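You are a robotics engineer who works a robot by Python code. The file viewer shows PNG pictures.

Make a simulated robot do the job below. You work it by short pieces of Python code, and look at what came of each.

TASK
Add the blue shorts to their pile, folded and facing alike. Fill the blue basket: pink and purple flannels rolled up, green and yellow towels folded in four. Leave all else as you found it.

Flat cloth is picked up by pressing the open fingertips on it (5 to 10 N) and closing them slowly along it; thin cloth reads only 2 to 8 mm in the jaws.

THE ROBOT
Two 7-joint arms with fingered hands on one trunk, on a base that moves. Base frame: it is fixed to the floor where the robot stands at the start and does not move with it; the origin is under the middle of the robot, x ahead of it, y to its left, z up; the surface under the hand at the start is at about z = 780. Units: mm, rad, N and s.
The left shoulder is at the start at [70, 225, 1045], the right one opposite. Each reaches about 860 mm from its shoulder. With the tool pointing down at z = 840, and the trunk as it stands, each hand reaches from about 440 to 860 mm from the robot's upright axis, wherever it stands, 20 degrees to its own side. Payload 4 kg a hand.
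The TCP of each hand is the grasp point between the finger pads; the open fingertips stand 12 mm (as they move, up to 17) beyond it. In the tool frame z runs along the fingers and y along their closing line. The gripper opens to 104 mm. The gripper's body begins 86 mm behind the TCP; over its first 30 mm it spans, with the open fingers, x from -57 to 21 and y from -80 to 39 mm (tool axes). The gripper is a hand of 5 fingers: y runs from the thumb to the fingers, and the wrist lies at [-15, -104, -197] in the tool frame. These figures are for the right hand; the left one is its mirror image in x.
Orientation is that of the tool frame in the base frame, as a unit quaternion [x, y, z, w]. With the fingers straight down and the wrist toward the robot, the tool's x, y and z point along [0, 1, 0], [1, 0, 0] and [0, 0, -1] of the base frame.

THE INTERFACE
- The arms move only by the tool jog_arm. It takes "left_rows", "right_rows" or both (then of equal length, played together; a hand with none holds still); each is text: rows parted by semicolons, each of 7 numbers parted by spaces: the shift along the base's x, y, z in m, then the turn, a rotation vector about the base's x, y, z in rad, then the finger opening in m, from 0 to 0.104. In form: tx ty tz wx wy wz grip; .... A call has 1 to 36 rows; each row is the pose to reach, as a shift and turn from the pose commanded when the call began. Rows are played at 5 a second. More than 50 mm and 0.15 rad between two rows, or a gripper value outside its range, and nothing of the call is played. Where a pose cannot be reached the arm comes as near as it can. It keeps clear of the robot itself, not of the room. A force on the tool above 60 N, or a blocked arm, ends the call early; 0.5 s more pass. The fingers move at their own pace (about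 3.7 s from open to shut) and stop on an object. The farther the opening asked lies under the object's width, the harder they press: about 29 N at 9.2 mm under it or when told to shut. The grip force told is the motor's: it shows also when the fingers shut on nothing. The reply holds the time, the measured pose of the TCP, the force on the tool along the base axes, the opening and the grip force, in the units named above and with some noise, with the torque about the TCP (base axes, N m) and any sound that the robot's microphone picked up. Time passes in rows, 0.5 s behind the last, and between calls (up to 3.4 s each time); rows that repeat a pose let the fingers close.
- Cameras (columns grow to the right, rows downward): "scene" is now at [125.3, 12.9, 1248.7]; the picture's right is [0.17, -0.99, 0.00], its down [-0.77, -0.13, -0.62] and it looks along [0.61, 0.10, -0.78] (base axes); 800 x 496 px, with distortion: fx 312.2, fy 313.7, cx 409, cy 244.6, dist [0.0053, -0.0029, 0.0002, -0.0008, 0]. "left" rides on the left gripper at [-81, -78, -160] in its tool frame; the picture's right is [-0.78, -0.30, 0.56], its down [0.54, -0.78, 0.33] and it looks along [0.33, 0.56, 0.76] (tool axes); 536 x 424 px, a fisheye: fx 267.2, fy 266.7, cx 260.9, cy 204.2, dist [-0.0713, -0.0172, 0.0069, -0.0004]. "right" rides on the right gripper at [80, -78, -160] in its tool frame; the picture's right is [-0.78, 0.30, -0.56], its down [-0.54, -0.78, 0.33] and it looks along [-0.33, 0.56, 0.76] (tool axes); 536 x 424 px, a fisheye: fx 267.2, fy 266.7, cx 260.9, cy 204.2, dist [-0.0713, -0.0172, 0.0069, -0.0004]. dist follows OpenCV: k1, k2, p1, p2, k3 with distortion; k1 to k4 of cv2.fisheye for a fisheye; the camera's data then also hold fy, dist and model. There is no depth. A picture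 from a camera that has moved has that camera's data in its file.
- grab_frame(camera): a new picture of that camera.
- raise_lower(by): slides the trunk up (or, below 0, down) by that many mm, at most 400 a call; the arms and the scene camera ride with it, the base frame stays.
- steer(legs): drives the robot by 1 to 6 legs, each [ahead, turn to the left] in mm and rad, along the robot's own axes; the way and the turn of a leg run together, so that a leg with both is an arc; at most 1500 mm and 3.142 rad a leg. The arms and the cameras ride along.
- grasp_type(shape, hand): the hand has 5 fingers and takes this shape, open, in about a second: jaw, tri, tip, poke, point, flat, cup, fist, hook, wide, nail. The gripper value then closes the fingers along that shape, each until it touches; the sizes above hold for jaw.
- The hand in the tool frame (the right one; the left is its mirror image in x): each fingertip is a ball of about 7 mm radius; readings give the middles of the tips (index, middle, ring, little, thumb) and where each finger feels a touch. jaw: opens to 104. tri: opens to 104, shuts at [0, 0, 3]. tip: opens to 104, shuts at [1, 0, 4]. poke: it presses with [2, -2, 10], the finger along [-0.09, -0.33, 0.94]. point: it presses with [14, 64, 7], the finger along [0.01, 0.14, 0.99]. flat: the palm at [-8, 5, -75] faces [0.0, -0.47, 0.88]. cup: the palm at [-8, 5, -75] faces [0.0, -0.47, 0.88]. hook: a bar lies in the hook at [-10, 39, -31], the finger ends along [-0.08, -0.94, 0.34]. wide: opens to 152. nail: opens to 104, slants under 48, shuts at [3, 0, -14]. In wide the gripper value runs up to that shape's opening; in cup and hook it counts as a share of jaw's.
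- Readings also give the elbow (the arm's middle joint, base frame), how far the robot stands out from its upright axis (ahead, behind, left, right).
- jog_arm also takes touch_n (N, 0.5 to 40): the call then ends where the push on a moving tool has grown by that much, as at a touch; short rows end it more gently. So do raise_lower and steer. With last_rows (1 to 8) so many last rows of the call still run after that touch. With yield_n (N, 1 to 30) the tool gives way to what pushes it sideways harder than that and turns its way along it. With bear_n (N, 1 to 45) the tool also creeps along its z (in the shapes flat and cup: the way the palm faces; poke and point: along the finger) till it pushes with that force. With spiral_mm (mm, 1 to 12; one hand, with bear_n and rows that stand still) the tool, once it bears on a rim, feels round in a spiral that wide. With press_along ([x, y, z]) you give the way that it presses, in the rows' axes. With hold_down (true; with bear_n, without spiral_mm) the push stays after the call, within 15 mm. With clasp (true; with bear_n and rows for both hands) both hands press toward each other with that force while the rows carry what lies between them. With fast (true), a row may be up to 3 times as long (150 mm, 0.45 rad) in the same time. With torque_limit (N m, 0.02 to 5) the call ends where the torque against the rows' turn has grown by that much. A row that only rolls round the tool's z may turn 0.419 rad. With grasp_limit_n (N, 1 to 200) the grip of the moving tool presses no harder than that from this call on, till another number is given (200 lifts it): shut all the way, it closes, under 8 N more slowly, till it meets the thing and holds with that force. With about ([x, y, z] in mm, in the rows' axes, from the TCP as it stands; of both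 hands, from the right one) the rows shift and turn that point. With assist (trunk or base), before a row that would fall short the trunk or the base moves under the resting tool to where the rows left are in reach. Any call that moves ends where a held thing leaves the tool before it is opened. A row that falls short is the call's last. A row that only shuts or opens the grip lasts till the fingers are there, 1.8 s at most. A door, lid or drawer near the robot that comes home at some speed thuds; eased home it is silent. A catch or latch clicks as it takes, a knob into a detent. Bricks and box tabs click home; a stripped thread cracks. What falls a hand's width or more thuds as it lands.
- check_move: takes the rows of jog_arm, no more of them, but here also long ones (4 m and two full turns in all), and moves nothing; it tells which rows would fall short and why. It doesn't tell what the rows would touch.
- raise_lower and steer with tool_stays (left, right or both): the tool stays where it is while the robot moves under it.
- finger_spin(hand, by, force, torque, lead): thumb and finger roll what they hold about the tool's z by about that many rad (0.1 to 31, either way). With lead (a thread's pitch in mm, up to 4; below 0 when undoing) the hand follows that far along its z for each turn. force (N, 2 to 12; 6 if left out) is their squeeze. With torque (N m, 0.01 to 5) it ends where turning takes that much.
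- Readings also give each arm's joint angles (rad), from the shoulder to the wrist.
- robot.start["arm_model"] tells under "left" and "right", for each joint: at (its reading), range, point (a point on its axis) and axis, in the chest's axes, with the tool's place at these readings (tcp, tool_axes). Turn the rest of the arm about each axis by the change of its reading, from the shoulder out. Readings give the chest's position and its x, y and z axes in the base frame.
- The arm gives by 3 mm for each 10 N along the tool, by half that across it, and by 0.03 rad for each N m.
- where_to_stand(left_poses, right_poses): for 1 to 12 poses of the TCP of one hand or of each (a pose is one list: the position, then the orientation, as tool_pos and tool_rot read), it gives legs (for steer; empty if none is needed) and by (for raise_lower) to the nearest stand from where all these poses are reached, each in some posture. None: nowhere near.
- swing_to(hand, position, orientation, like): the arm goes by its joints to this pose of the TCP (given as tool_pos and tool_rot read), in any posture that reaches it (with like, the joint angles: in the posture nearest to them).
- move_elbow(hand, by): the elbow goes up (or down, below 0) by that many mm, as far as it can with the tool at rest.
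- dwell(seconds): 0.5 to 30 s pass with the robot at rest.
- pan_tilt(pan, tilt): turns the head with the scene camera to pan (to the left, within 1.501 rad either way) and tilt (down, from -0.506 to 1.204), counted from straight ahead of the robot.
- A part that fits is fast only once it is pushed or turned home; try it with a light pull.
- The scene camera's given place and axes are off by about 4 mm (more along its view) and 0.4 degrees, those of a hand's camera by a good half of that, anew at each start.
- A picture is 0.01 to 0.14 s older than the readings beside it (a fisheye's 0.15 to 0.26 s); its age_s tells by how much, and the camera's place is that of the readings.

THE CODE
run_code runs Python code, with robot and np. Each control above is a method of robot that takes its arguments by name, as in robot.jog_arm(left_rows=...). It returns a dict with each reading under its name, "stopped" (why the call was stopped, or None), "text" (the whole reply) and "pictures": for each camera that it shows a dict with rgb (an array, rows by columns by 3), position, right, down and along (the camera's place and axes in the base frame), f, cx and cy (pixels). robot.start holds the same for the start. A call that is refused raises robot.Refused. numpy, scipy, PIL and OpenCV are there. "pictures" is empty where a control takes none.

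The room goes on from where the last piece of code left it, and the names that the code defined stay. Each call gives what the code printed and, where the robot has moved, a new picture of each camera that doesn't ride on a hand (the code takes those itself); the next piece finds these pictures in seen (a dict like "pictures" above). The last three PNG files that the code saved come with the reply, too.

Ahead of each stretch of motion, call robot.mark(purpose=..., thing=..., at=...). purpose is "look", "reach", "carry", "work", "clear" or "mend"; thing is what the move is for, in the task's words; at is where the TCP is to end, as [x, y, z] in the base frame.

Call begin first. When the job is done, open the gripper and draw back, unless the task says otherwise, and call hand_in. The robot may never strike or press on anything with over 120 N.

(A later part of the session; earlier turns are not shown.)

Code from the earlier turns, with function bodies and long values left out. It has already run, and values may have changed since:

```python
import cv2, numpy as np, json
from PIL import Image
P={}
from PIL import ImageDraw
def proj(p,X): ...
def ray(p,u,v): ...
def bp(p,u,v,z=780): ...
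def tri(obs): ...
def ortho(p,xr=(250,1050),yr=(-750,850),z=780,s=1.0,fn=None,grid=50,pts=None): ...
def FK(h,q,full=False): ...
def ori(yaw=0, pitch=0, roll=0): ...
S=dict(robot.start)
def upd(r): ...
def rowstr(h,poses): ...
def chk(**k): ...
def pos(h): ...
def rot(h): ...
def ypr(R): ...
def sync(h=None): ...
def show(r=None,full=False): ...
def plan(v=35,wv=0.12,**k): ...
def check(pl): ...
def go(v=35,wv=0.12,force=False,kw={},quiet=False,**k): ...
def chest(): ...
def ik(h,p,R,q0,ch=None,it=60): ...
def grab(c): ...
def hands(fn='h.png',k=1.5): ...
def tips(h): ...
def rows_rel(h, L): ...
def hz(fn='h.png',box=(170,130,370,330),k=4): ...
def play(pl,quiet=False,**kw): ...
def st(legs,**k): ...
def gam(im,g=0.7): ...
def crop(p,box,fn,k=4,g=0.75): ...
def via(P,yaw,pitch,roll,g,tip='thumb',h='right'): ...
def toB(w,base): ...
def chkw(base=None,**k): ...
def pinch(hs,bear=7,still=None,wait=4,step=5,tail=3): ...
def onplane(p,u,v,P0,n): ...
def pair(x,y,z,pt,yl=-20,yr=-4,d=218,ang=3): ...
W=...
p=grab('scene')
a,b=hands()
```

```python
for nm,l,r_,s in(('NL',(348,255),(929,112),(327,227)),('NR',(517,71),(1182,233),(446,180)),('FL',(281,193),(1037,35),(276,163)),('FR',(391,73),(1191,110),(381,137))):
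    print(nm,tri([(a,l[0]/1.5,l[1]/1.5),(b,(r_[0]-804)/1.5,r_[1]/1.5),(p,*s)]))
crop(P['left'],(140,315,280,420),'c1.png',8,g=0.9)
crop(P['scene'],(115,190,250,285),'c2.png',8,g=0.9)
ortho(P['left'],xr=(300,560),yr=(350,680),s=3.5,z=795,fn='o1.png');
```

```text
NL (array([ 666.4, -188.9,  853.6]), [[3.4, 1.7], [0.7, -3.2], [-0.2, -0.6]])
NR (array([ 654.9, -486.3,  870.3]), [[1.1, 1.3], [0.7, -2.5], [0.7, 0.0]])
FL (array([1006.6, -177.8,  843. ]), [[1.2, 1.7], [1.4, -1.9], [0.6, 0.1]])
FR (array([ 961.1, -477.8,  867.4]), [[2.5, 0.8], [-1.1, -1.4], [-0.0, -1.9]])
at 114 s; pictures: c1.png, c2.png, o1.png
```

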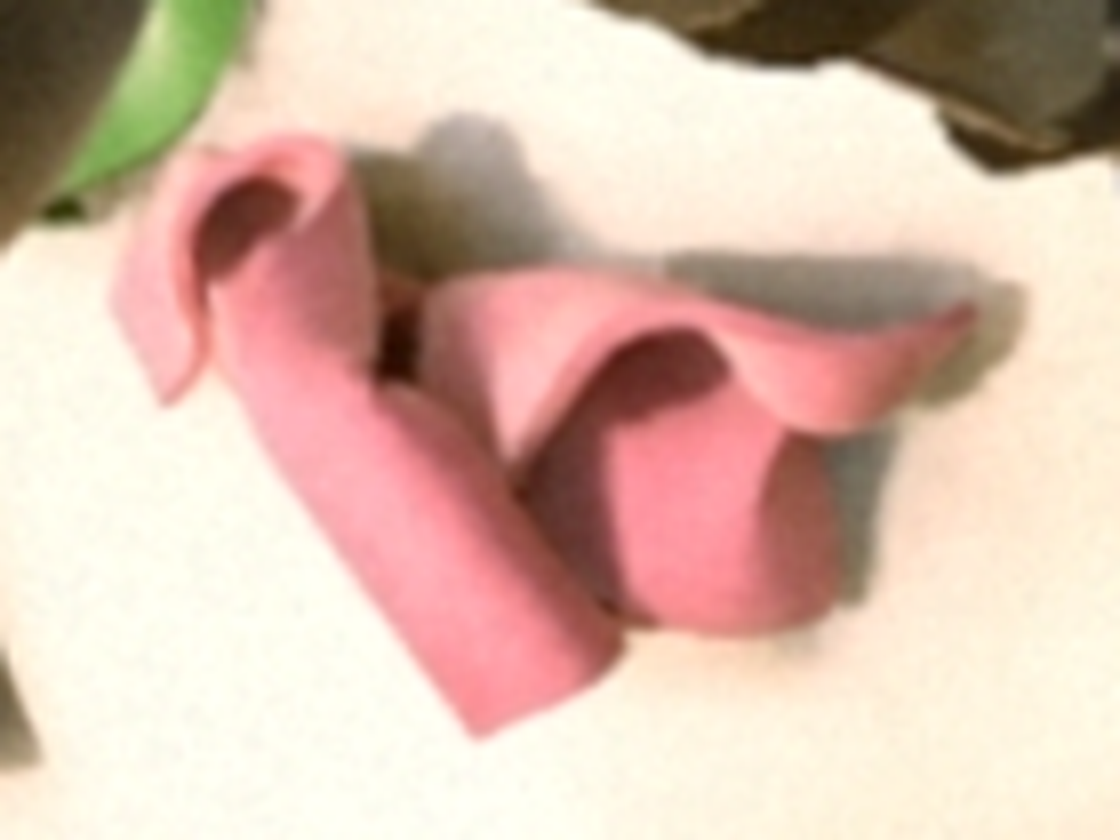

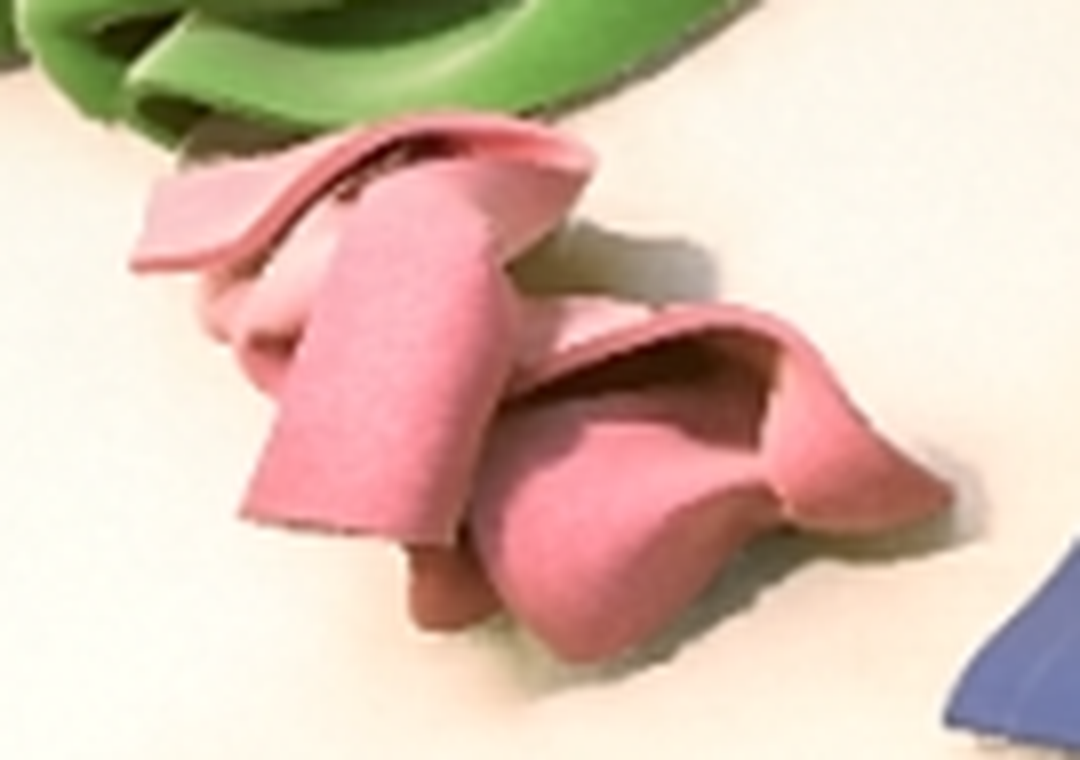

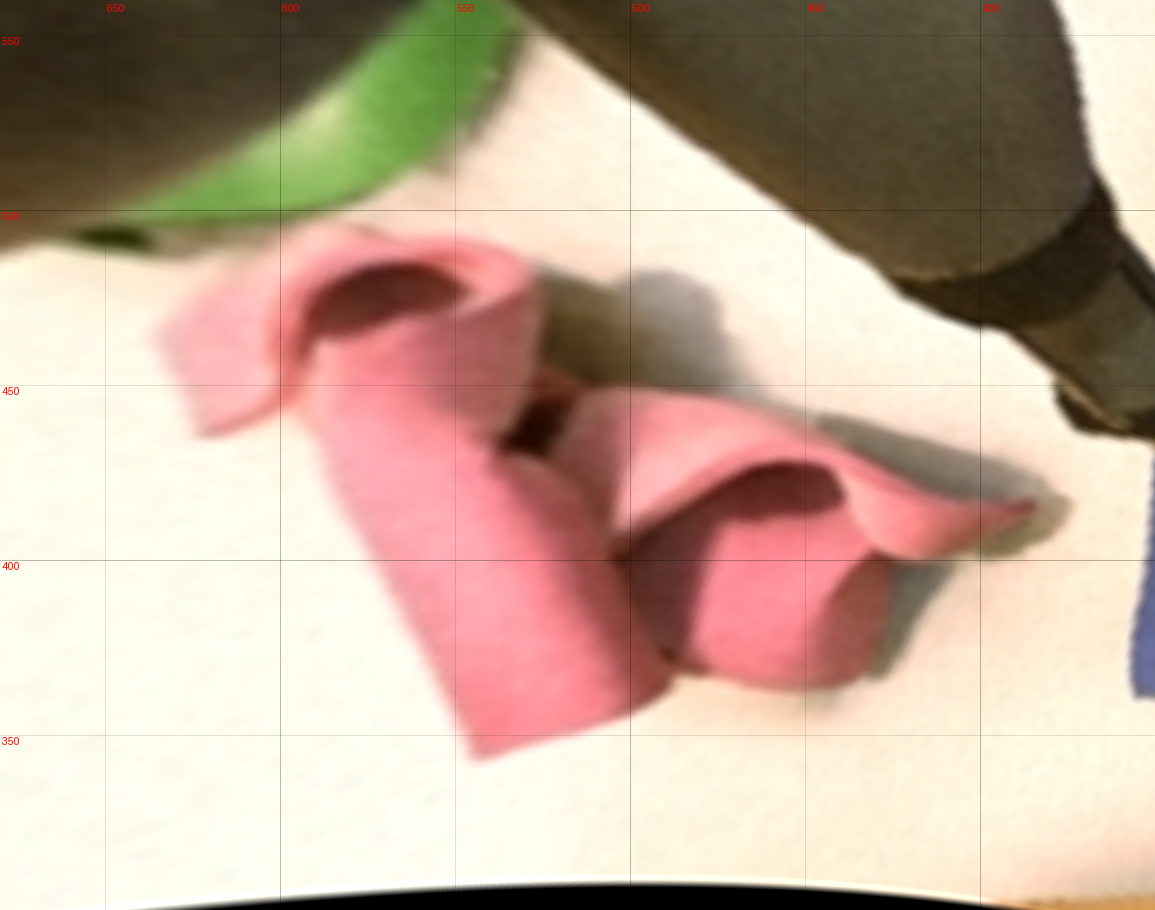

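```python
print('C1',tri([(P['scene'],234,251.5),(P['left'],262,353.5)]))
print('C2',tri([(P['scene'],145,255),(P['left'],200,407.5)]))
print('C3',tri([(P['scene'],131.5,223.5),(P['left'],160.5,365.5)]))
robot.mark(purpose="reach",thing="pink flannel",at=[420,385,860])
r=st([[0,0.52]])
upd(robot.pan_tilt(pan=0.25,tilt=0.9))
p=grab('scene'); pS2=p
go(v=36,left=[(440,300,900,-10,5,0,40),(425,385,865,0,0,0,40)])
a,b=hands(); 
```

```text
C1 (array([415.3, 390.7, 785.9]), [[0.4, 0.1], [-0.5, 0.2]])
C2 (array([350.9, 485.6, 840.1]), [[-0.1, -0.1], [0.2, -0.0]])
C3 (array([433.2, 603.5, 805. ]), [[-0.5, -0.4], [0.5, 0.0]])
left [464.7  44.  941.6] ypr [ 9. 10. -0.] w 40.3 gf 0.1 F [-0.5, 1.7, -1.5] q [ 1.95  0.3  -1.61  2.24  1.15 -1.73  1.97]
right [ 621.6 -189.8  945.6] ypr [19. 12.  0.] w 37.8 gf 0.1 F [-0.1, 0.9, 0.4] q [ 1.5   1.16 -1.24  2.06  1.13 -1.15  0.72]
t 116.2 base [48.6, -1.1, 0.102] chest z 1045.8
  > left joints allow a turn about the tool's z of: [3.665, -2.094]
left [424.7 385.8 864.6] ypr [-0. -0.  0.] w 40.3 gf 0.0 F [-1.0, 1.6, 0.0] q [ 1.74  1.64 -1.67  2.35  1.22 -1.11  0.68]
right [ 621.2 -189.5  945.8] ypr [19. 12.  0.] w 37.8 gf 0.1 F [-0.4, -1.5, -0.6] q [ 1.5   1.16 -1.24  2.06  1.13 -1.15  0.72]
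t 119.9 base [48.6, -1.1, 0.1] chest z 1045.3
at 120 s; pictures: scene, h.png
```

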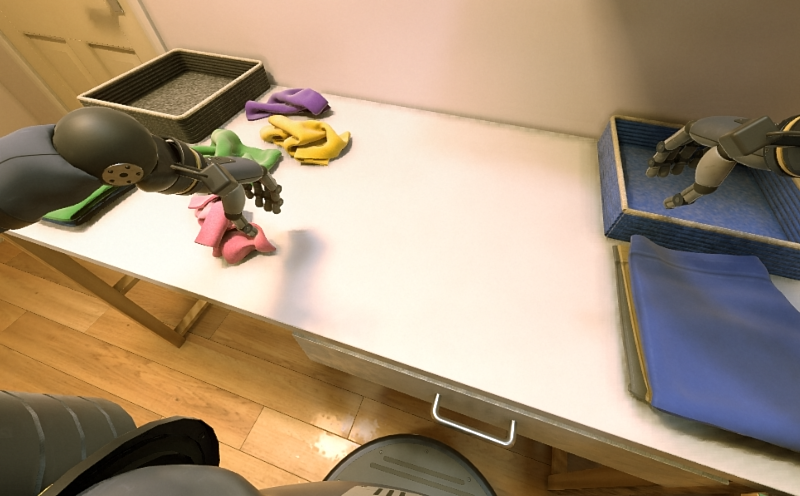

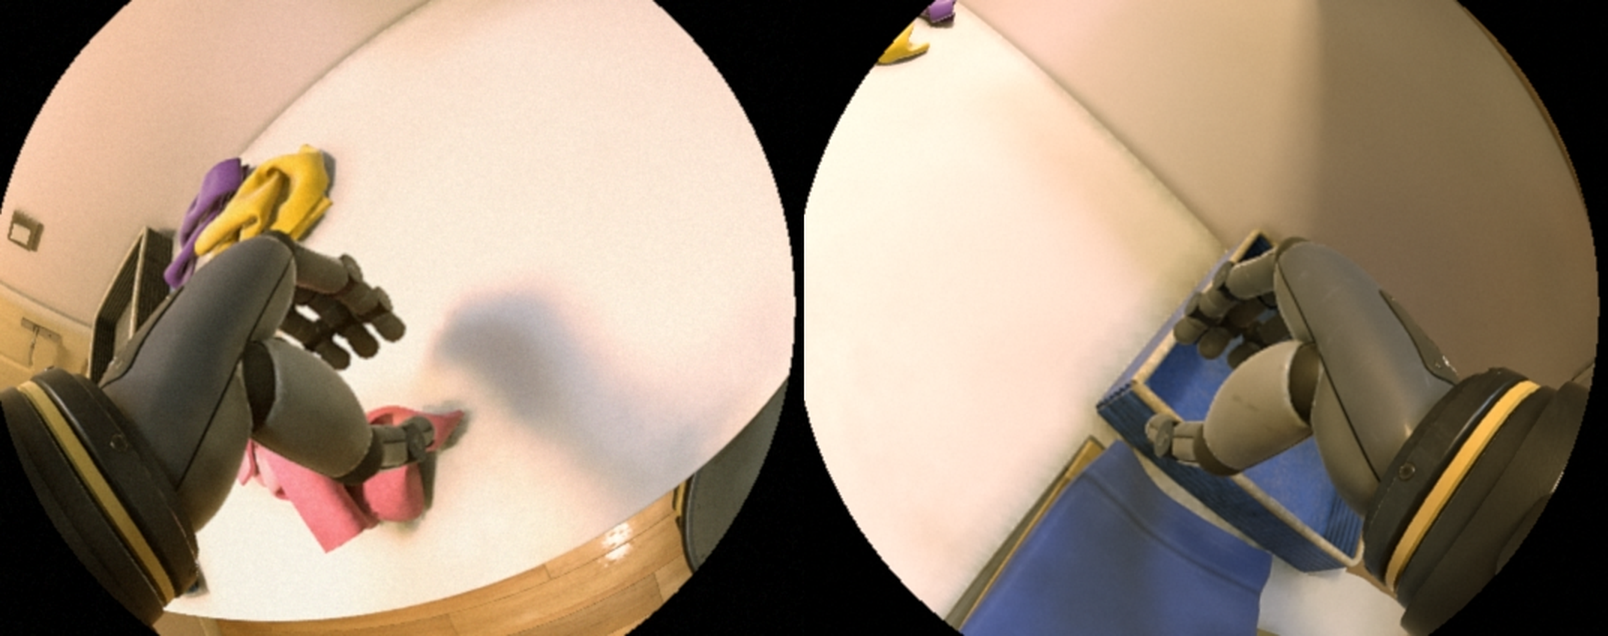

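```python
p=grab('scene')
def cropg(p,box,fn,k=8,g=0.9,step=10):
    im=Image.fromarray(gam(p['rgb'],g)).crop(box); im=im.resize((im.width*k,im.height*k),Image.BICUBIC); d=ImageDraw.Draw(im,'RGBA')
    for u in range((box[0]//step+1)*step,box[2],step):
        x=(u-box[0]+0.5)*k; d.line([(x,0),(x,im.height)],fill=(0,0,255,35)); d.text((x+1,0),str(u),fill=(0,0,255,255))
    for v in range((box[1]//step+1)*step,box[3],step):
        y=(v-box[1]+0.5)*k; d.line([(0,y),(im.width,y)],fill=(0,0,255,35)); d.text((0,y),str(v),fill=(0,0,255,255))
    if fn: im.save(fn)
    return im
def multi(L,fn,k=6,g=0.9,step=10):
    ims=[cropg(p_,bx,None,k,g,step) for p_,bx in L]
    W=sum(i.width for i in ims);H=max(i.height for i in ims); o=Image.new('RGB',(W,H)); x=0
    for i in ims: o.paste(i,(x,0)); x+=i.width
    o.save(fn)
multi([(pS2,(180,185,290,275)),(a,(190,255,325,380))],'c1.png',k=7)
print(tri([(P['scene'],234,251.5),(P['left'],262,353.5),(a,311,273.5)]))
```

```text
(array([414.7, 386.7, 790. ]), [[1.3, -0.7], [0.3, 0.3], [-1.0, 1.8]])
at 120 s; pictures: c1.png
```

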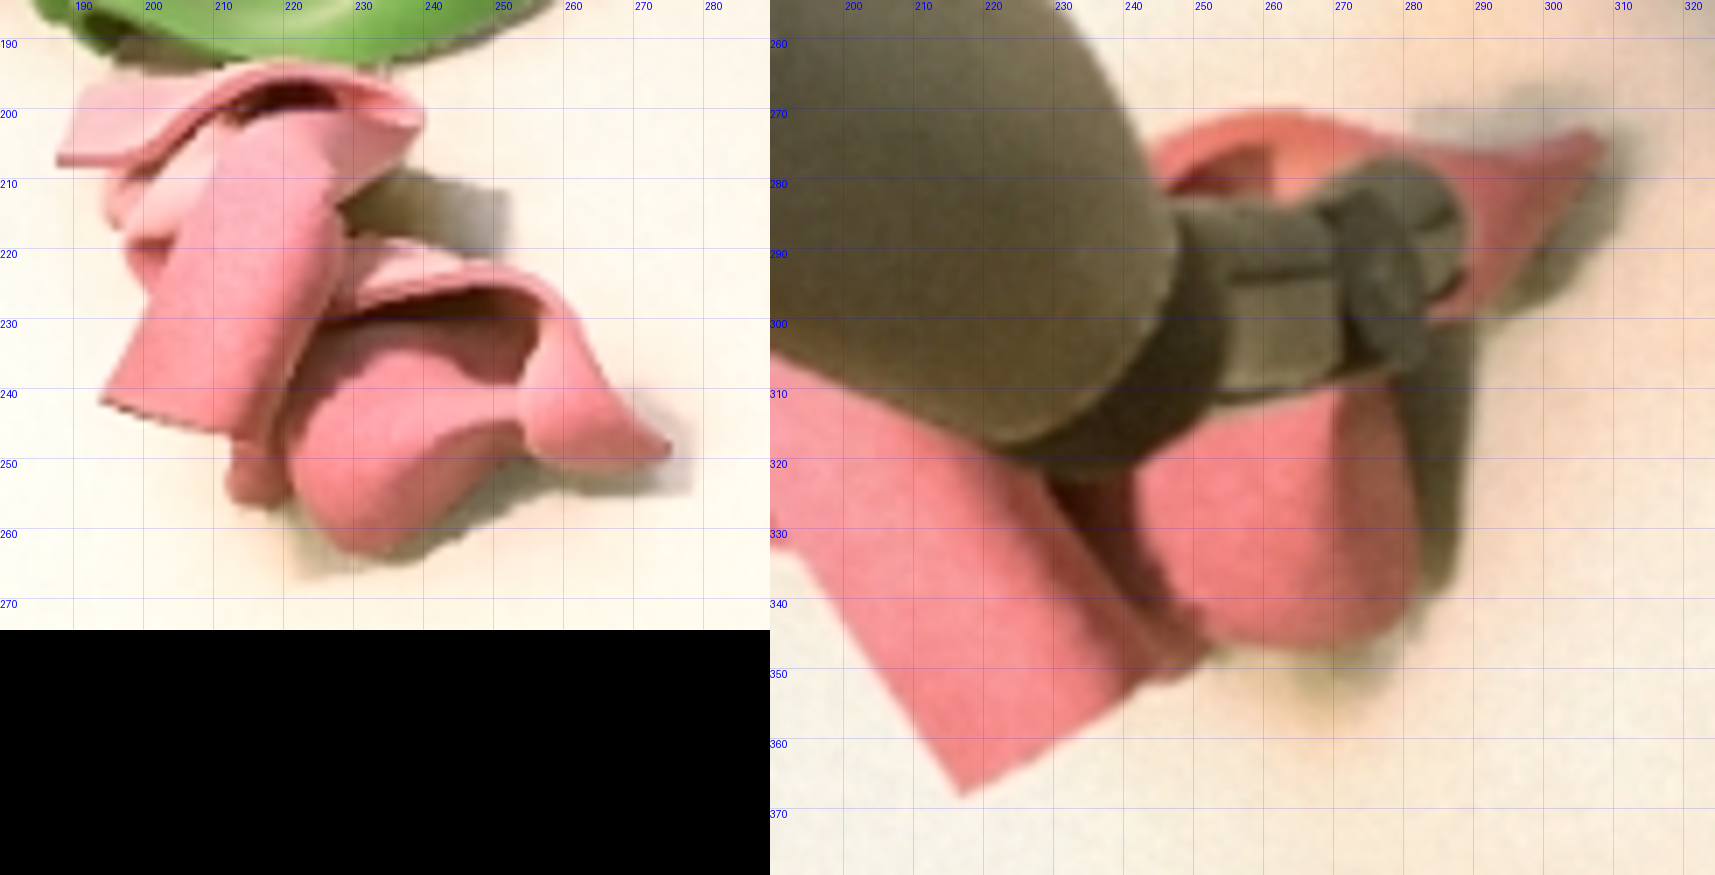

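```python
go(v=20,left=[(412,402,825,-8,0,0,38),(411,403,794,-10,0,0,38)],quiet=True)
r=play({'left':rows_rel('left',[(0,0,0,g) for g in (32,26,20,14,8,0,0,0)])})
print(S['left_fingertips']); a=grab('left'); cropg(a,(200,180,340,340),'c1.png',k=5);
```

```text
> left_mean force: [-0.68, 1.37, -1.03]
  > right_mean force: [0.13, -1.3, -0.04]
  > left joints allow a turn about the tool's z of: [3.491, -2.269]
left [411.4 402.1 795.1] ypr [-10.   0.  -0.] w 9.0 gf 29.0 F [-0.7, 1.3, -1.0] q [ 1.7   1.72 -1.89  2.28  1.2  -0.83  0.4 ]
right [ 621.3 -189.6  945.7] ypr [19. 12.  0.] w 37.8 gf 0.0 F [0.1, -1.3, -0.1] q [ 1.5   1.16 -1.24  2.06  1.13 -1.15  0.73]
t 124.4 base [48.6, -1.1, 0.1] chest z 1045.9
[[-4.1, 12.9, 3.0], [11.8, 8.6, 1.7], [26.7, 7.6, -0.5], [43.2, 10.2, -12.3], [0.4, 1.6, -2.7]]
at 125 s; pictures: scene, c1.png
```

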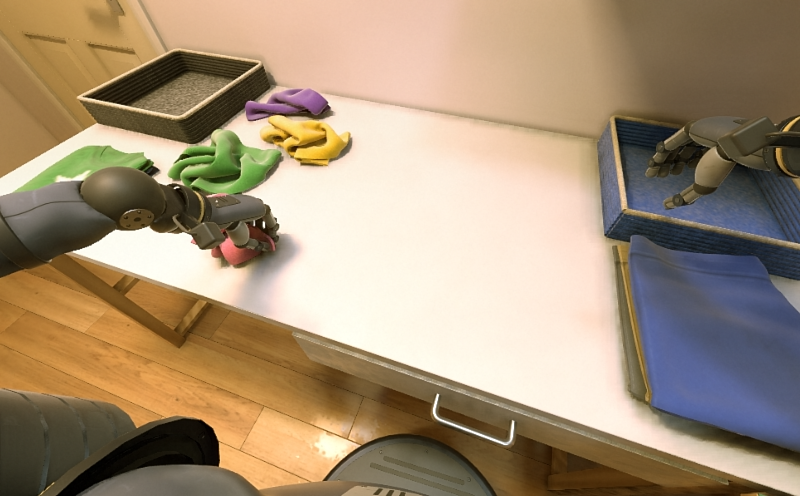

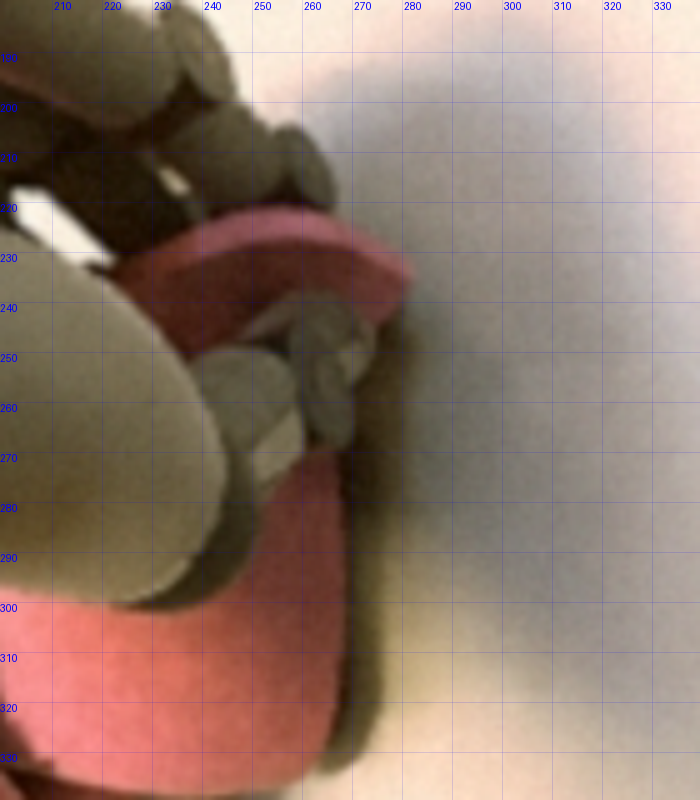

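```python
robot.mark(purpose="work",thing="pink flannel",at=[560,170,1165])
go(v=[25,35,25],left=[(420,385,900,-10,0,0,0),(505,265,1100,-15,8,0,0),(560,170,1165,-20,12,0,0)],
   right=[(615,-175,948,19,12,5,42),(590,-100,955,22,10,20,55),(570,-50,960,25,10,30,60)])
upd(robot.pan_tilt(pan=0.15,tilt=0.7))
p=grab('scene'); a,b=hands()
```

```text
> left joints allow a turn about the tool's z of: [1.92, -2.443]
  > right joints allow a turn about the tool's z of: [2.443, -3.316]
left [ 559.6  169.5 1165. ] ypr [-20.  12.  -0.] w 1.9 gf 29.0 F [-0.8, 0.1, -0.4] q [ 2.16  0.75 -1.4   1.73  1.61 -1.34  0.64]
right [570.1 -50.8 960.3] ypr [25. 10. 30.] w 59.8 gf 0.0 F [1.0, -1.1, 0.6] q [ 1.39  1.02 -1.16  2.06  1.41 -0.9   0.87]
t 129.1 base [48.6, -1.1, 0.1] chest z 1047.0
at 131 s; pictures: scene, h.png
```

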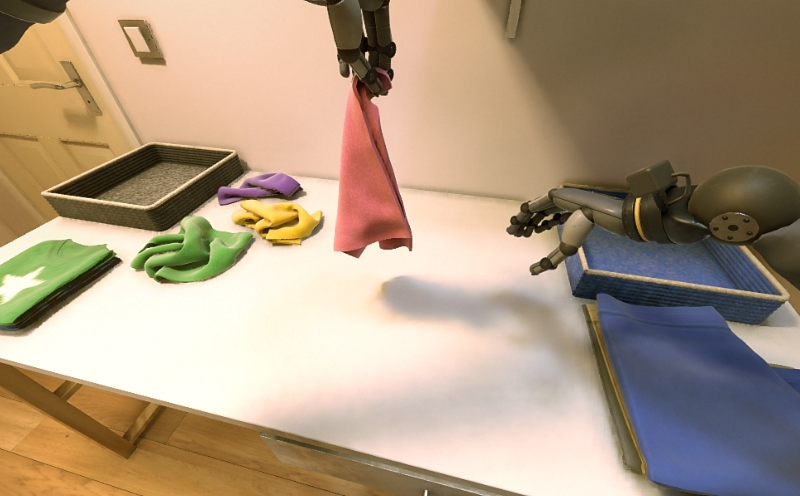

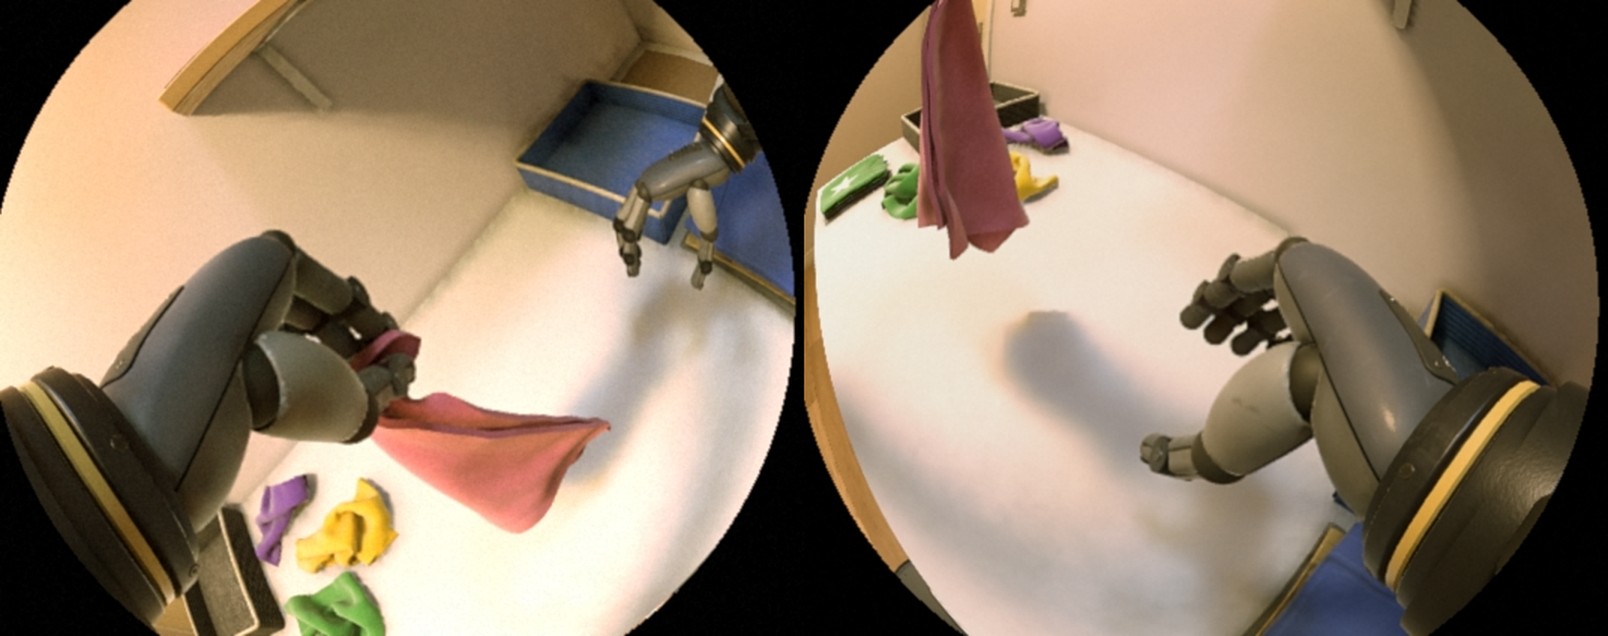

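```python
multi([(p,(325,60,425,265)),(b,(65,0,165,185))],'c1.png',k=6,g=0.7)
cropg(a,(230,210,420,365),'c2.png',k=7,g=0.8);
```

```text
at 131 s; pictures: c1.png, c2.png
```

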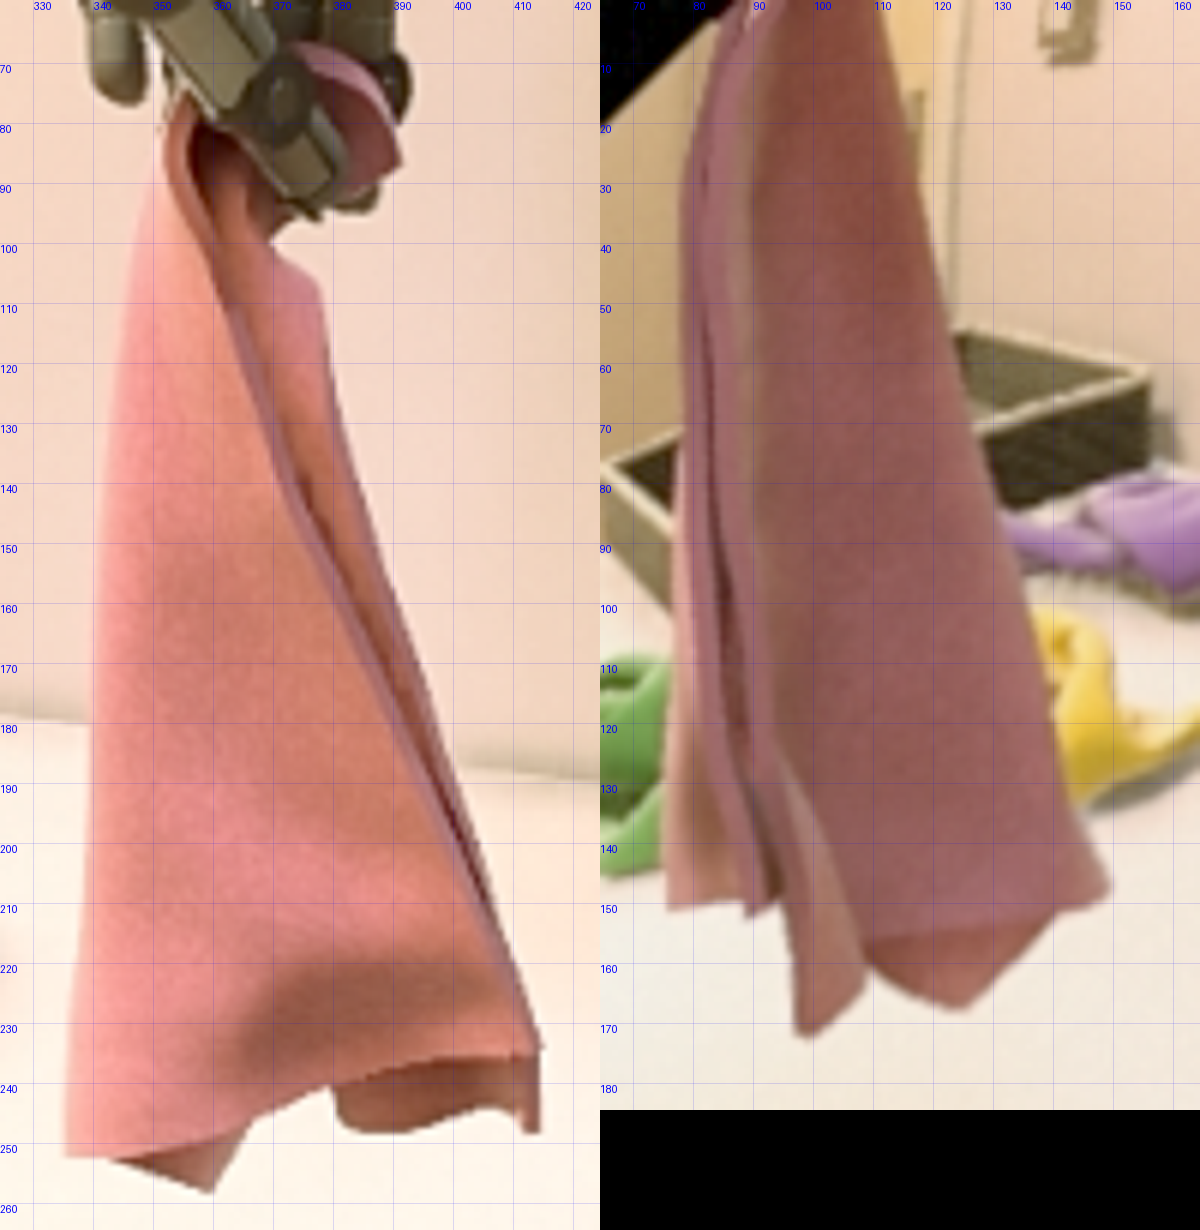

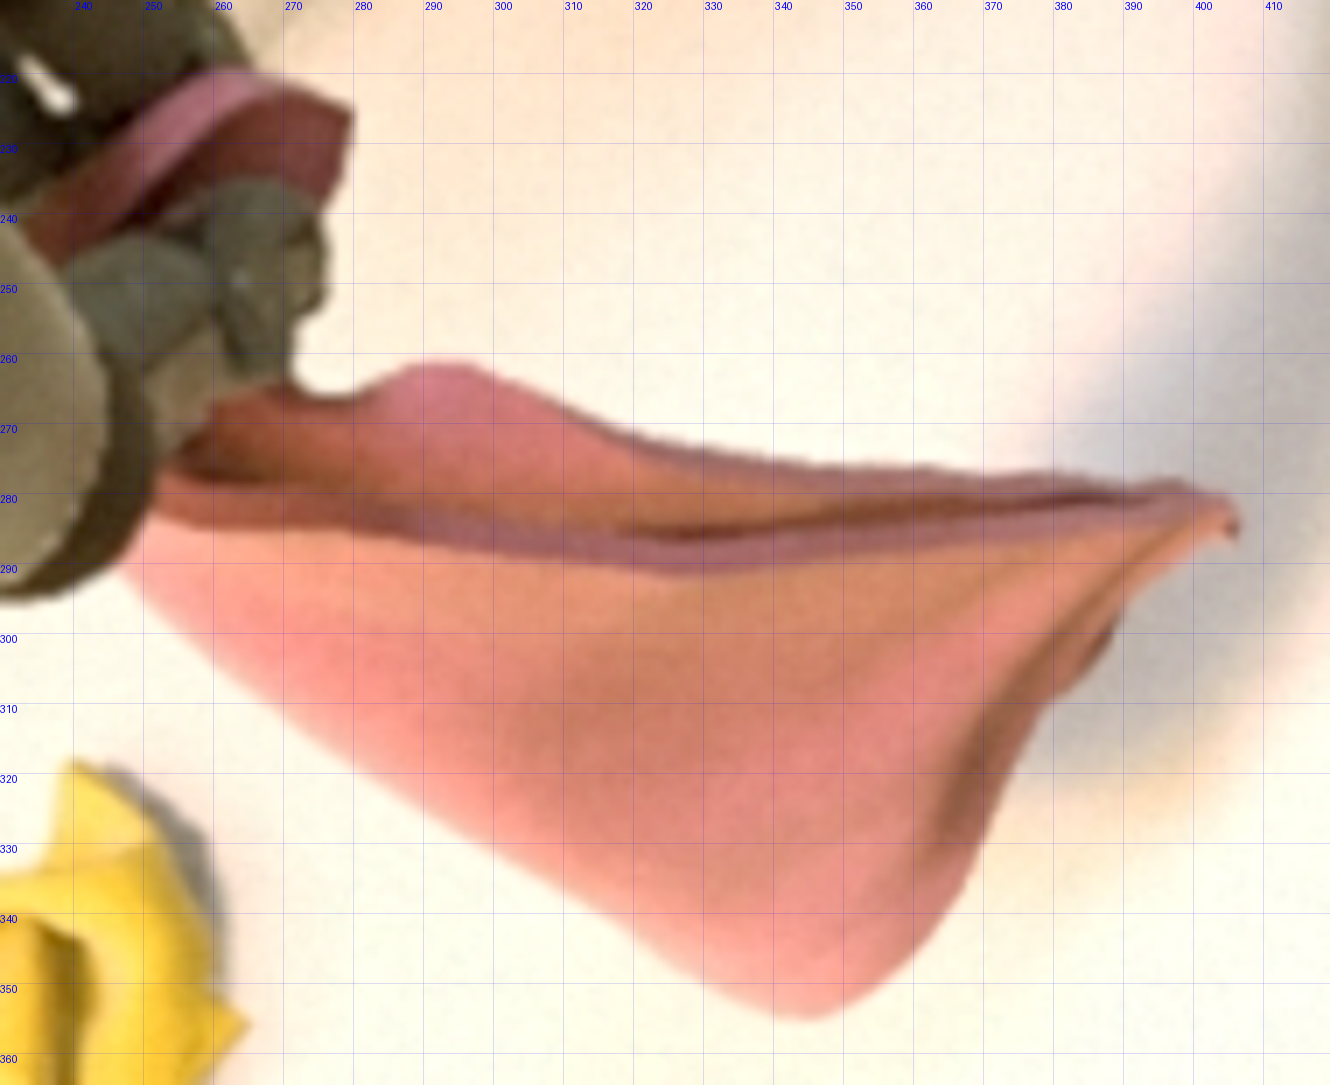

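```python
print('B',tri([(p,414.3,235),(b,89,152)]), tri([(p,414.3,235),(b,89,152),(a,405,282)]))
print('D',tri([(p,413,248),(b,98.5,172)]), tri([(p,413,248),(b,98.5,172),(a,405.5,286)]))
print('C',tri([(p,359.5,258),(b,124,168)]))
print('far fold',tri([(p,386,248),(b,149,148)]), 'near fold',tri([(p,335,252),(b,76,151)]))
print('D inner',tri([(p,405,244),(b,109,160)]))
print('A',tri([(p,391,87),(a,279.5,226)]))
```

```text
B (array([510.4, 104.5, 996.2]), [[-0.0, -0.1], [-0.0, 0.2]]) (array([512.7, 105.2, 995.6]), [[-0.1, -0.8], [2.0, -0.7], [1.4, 1.5]])
D (array([514.8, 107.3, 968.3]), [[-0.0, -0.2], [-0.0, 0.3]]) (array([516.3, 106.9, 968.3]), [[0.4, -0.8], [1.3, -0.2], [0.7, 1.6]])
C (array([581.6, 228.7, 861.8]), [[-0.1, -0.5], [-0.1, 0.6]])
far fold (array([604.9, 182.8, 895.7]), [[-1.0, -7.9], [-2.8, 10.0]]) near fold (array([512.9, 235.8, 931.8]), [[0.2, 0.7], [0.2, -0.8]])
D inner (array([532.4, 124.7, 960.6]), [[-0.4, -1.6], [-0.4, 2.4]])
A (array([ 562.4,  147.7, 1170.1]), [[-0.2, 0.0], [0.1, -0.4]])
at 131 s; pictures: none, as the robot has not moved
```

```python
robot.mark(purpose="reach",thing="pink flannel",at=[555,100,975])
go(v=20,wv=0.09,left=[(560,170,1165,10,12,0,0)],right=[(552,40,985,-8,0,70,42)])
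p=grab('scene'); a,b=hands()
multi([(p,(325,130,475,285)),(b,(60,90,260,300))],'c1.png',k=5,g=0.7)
```

```text
> left joints allow a turn about the tool's z of: [2.443, -1.92]
  > right joints allow a turn about the tool's z of: [1.571, -6.283]
left [ 560.1  170.1 1165.9] ypr [10. 12. -0.] w 1.6 gf 29.4 F [-0.8, 1.2, -0.9] q [ 2.29  0.61 -1.54  1.75  1.43 -1.59  1.2 ]
right [552.3  39.4 984.9] ypr [-8. -0. 70.] w 42.5 gf 0.0 F [0.7, -2.0, -1.4] q [ 1.04  0.82 -1.01  2.3   0.52 -0.92  2.21]
t 133.0 base [48.6, -1.1, 0.1] chest z 1046.0
at 133 s; pictures: scene, h.png, c1.png
```

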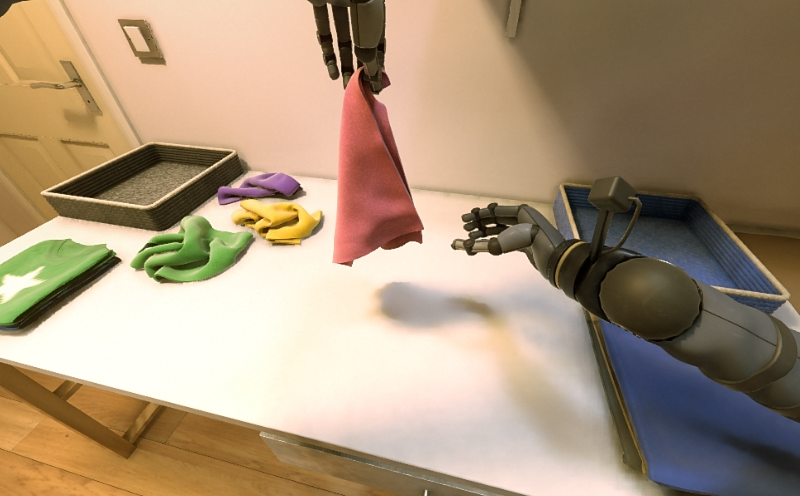

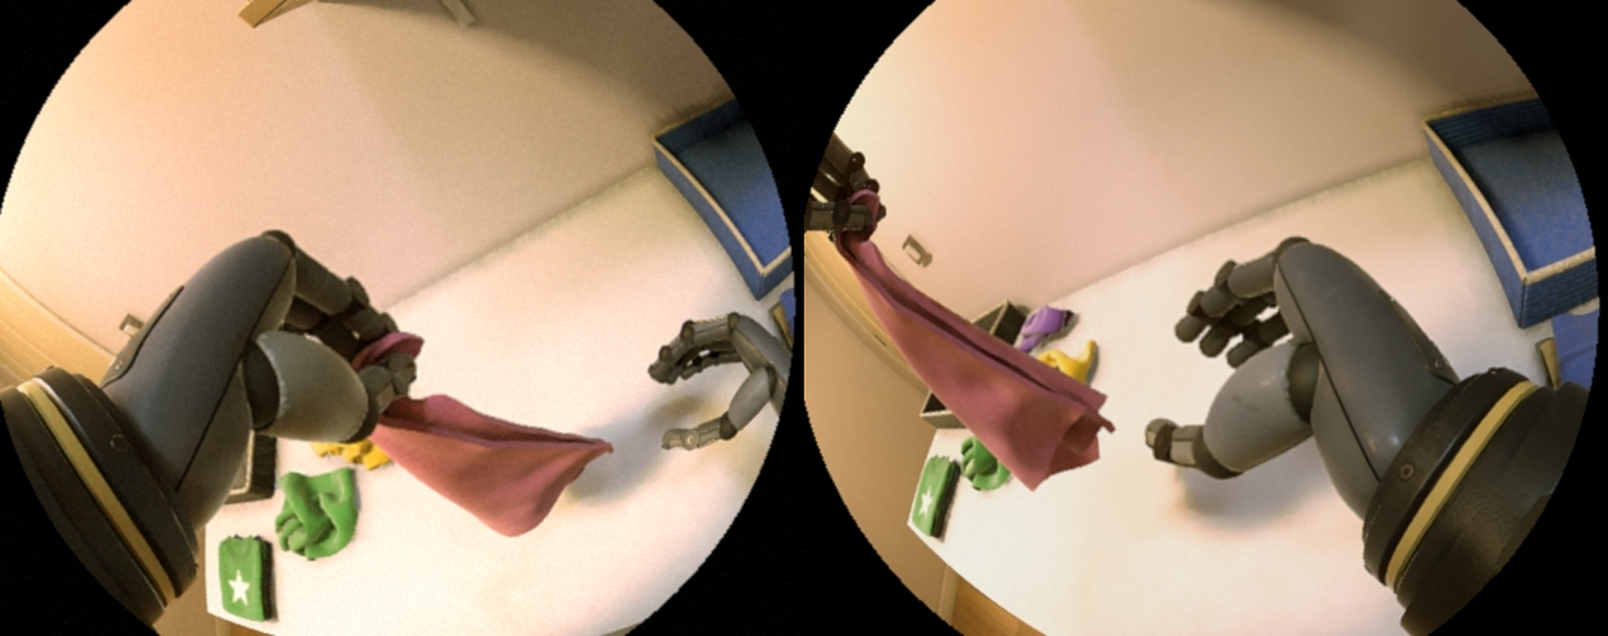

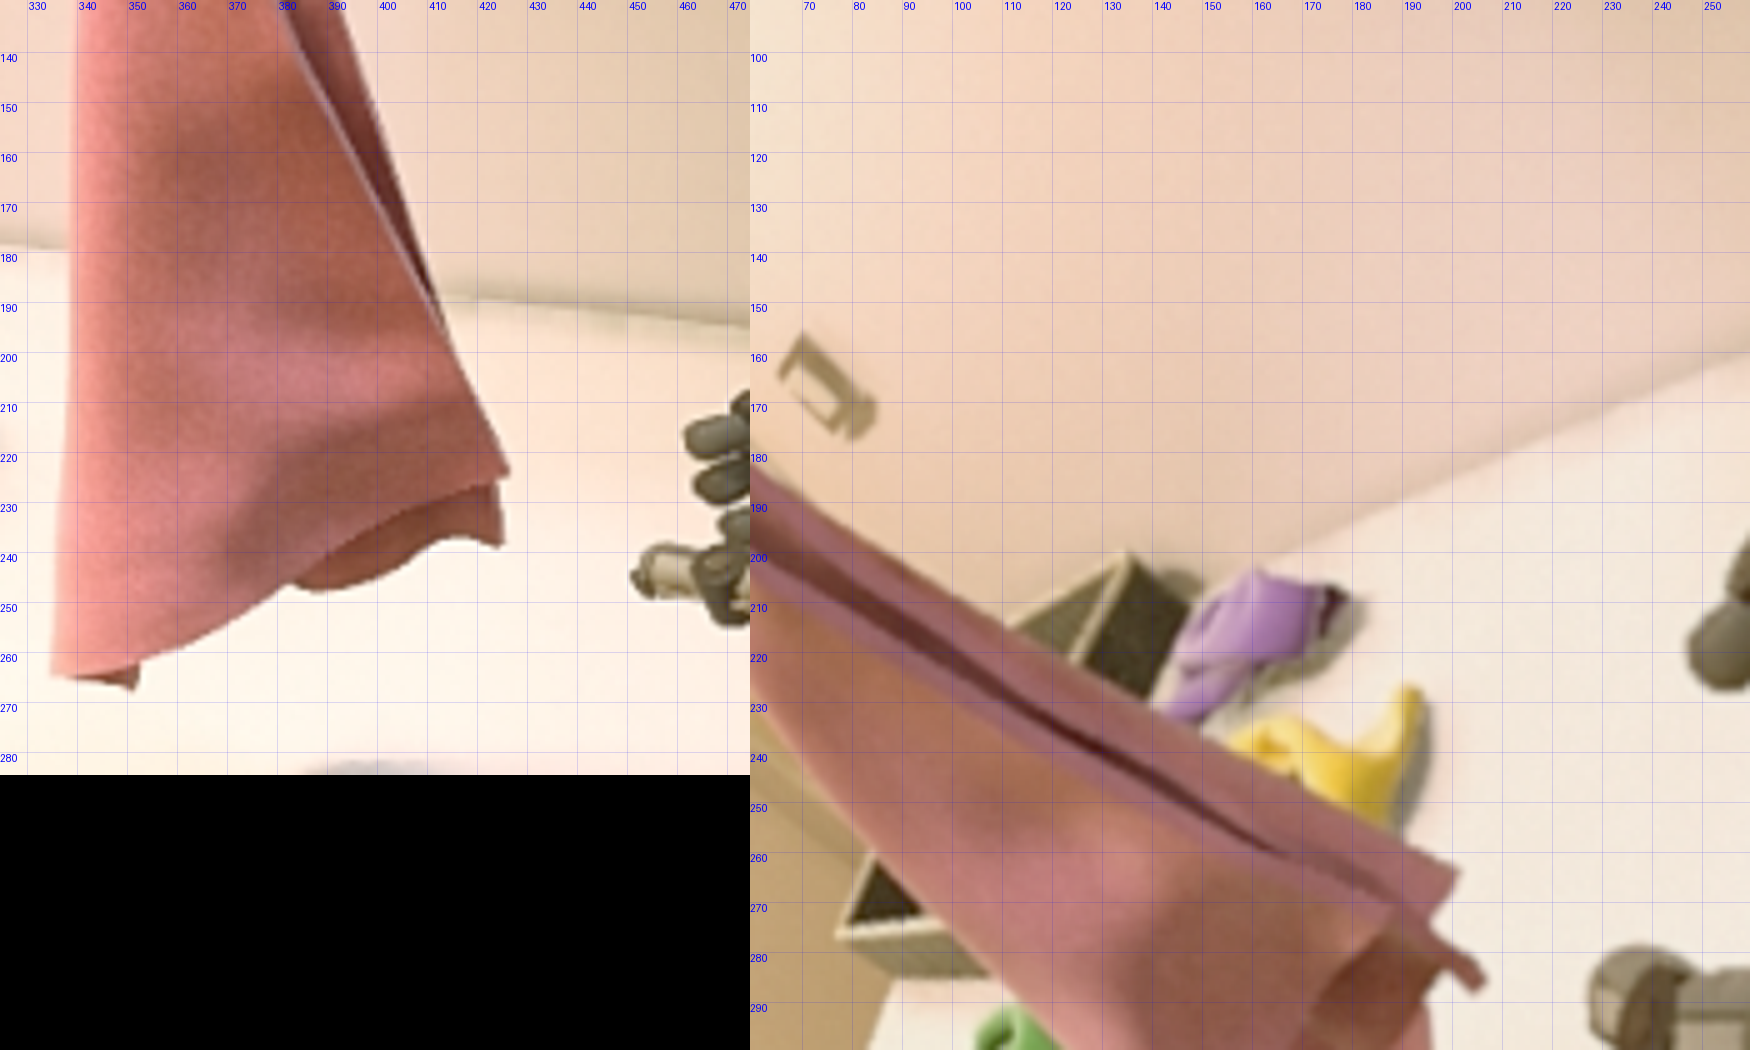

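```python
print('D',tri([(p,425,238.5),(b,206,286.5)]), tri([(p,425,238.5),(b,206,286.5),(a,408,300)]))
print('B',tri([(p,426,224.5),(b,190,269)]))
print('D in',tri([(p,415,237),(b,198,283)]))
print(tips('right'),[proj(b,t).round() for t in tips('right')],[proj(p,t).round() for t in tips('right')])
cropg(b,(130,240,270,340),'c1.png',k=8,g=0.7);
```

```text
D (array([530.1,  92.8, 975.9]), [[-0.0, -0.1], [0.1, 0.1]]) (array([534. ,  95.3, 973.2]), [[-1.2, -0.5], [1.5, -2.4], [1.0, 1.6]])
B (array([535.5,  93.2, 997.2]), [[-0.0, 0.0], [0.0, -0.1]])
D in (array([535.7, 109.5, 971.6]), [[-0.1, -0.4], [0.5, 0.5]])
[[580.  41. 990.]
 [580.  36. 973.]
 [580.  26. 960.]
 [580.  10. 948.]
 [523.  47. 984.]] [array([259., 218.]), array([276., 229.]), array([294., 235.]), array([318., 239.]), array([241., 288.])] [array([465., 217.]), array([467., 226.]), array([472., 234.]), array([482., 241.]), array([456., 242.])]
at 133 s; pictures: c1.png
```

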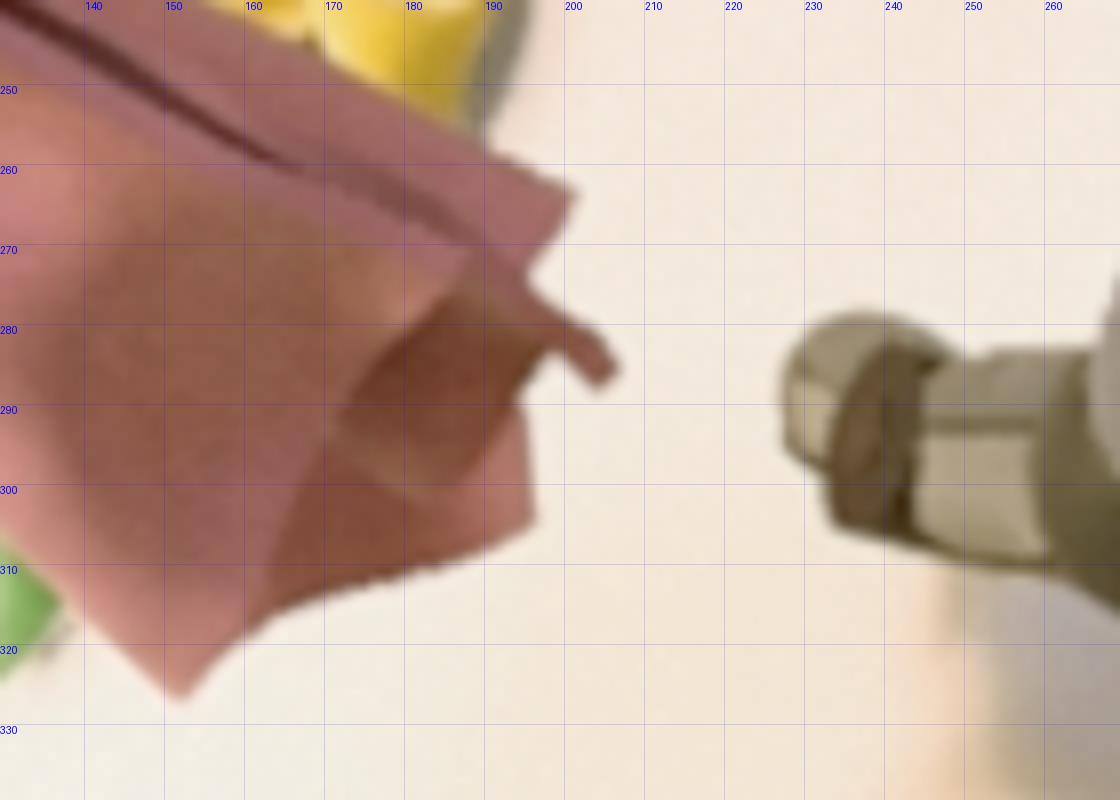

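```python
go(v=14,right=[(537,70,983,-10,0,76,36),(536,107,982,-10,0,78,34)],quiet=True)
r=play({'right':rows_rel('right',[(0,0,0,g) for g in (26,18,10,0,0,0)])})
p=grab('scene'); b=grab('right'); print(S['right_fingertips'])
multi([(p,(345,170,495,285)),(b,(160,170,330,330))],'c1.png',k=5,g=0.7)
```

```text
> left_mean force: [-1.49, -0.82, -0.88]
  > right_mean force: [1.48, -0.94, -1.62]
  > right joints allow a turn about the tool's z of: [1.571, -6.109]
  > the right forearm leant on something, up to 18 N
left [ 559.   171.5 1166. ] ypr [10. 12. -0.] w 1.6 gf 29.1 F [-1.3, -0.9, -0.9] q [ 2.29  0.61 -1.54  1.75  1.43 -1.59  1.19]
right [535.7 108.2 982. ] ypr [-10.  -0.  78.] w 2.2 gf 29.0 F [0.9, -0.9, -1.6] q [ 0.93  0.55 -1.04  2.28  0.19 -1.04  2.36]
t 140.4 base [48.6, -1.1, 0.1] chest z 1045.4
[[14.4, 7.7, 3.1], [-10.9, 7.4, 3.3], [-26.7, 4.4, 0.8], [-42.3, 5.8, -12.4], [1.7, 2.8, -0.3]]
at 141 s; pictures: scene, c1.png
```

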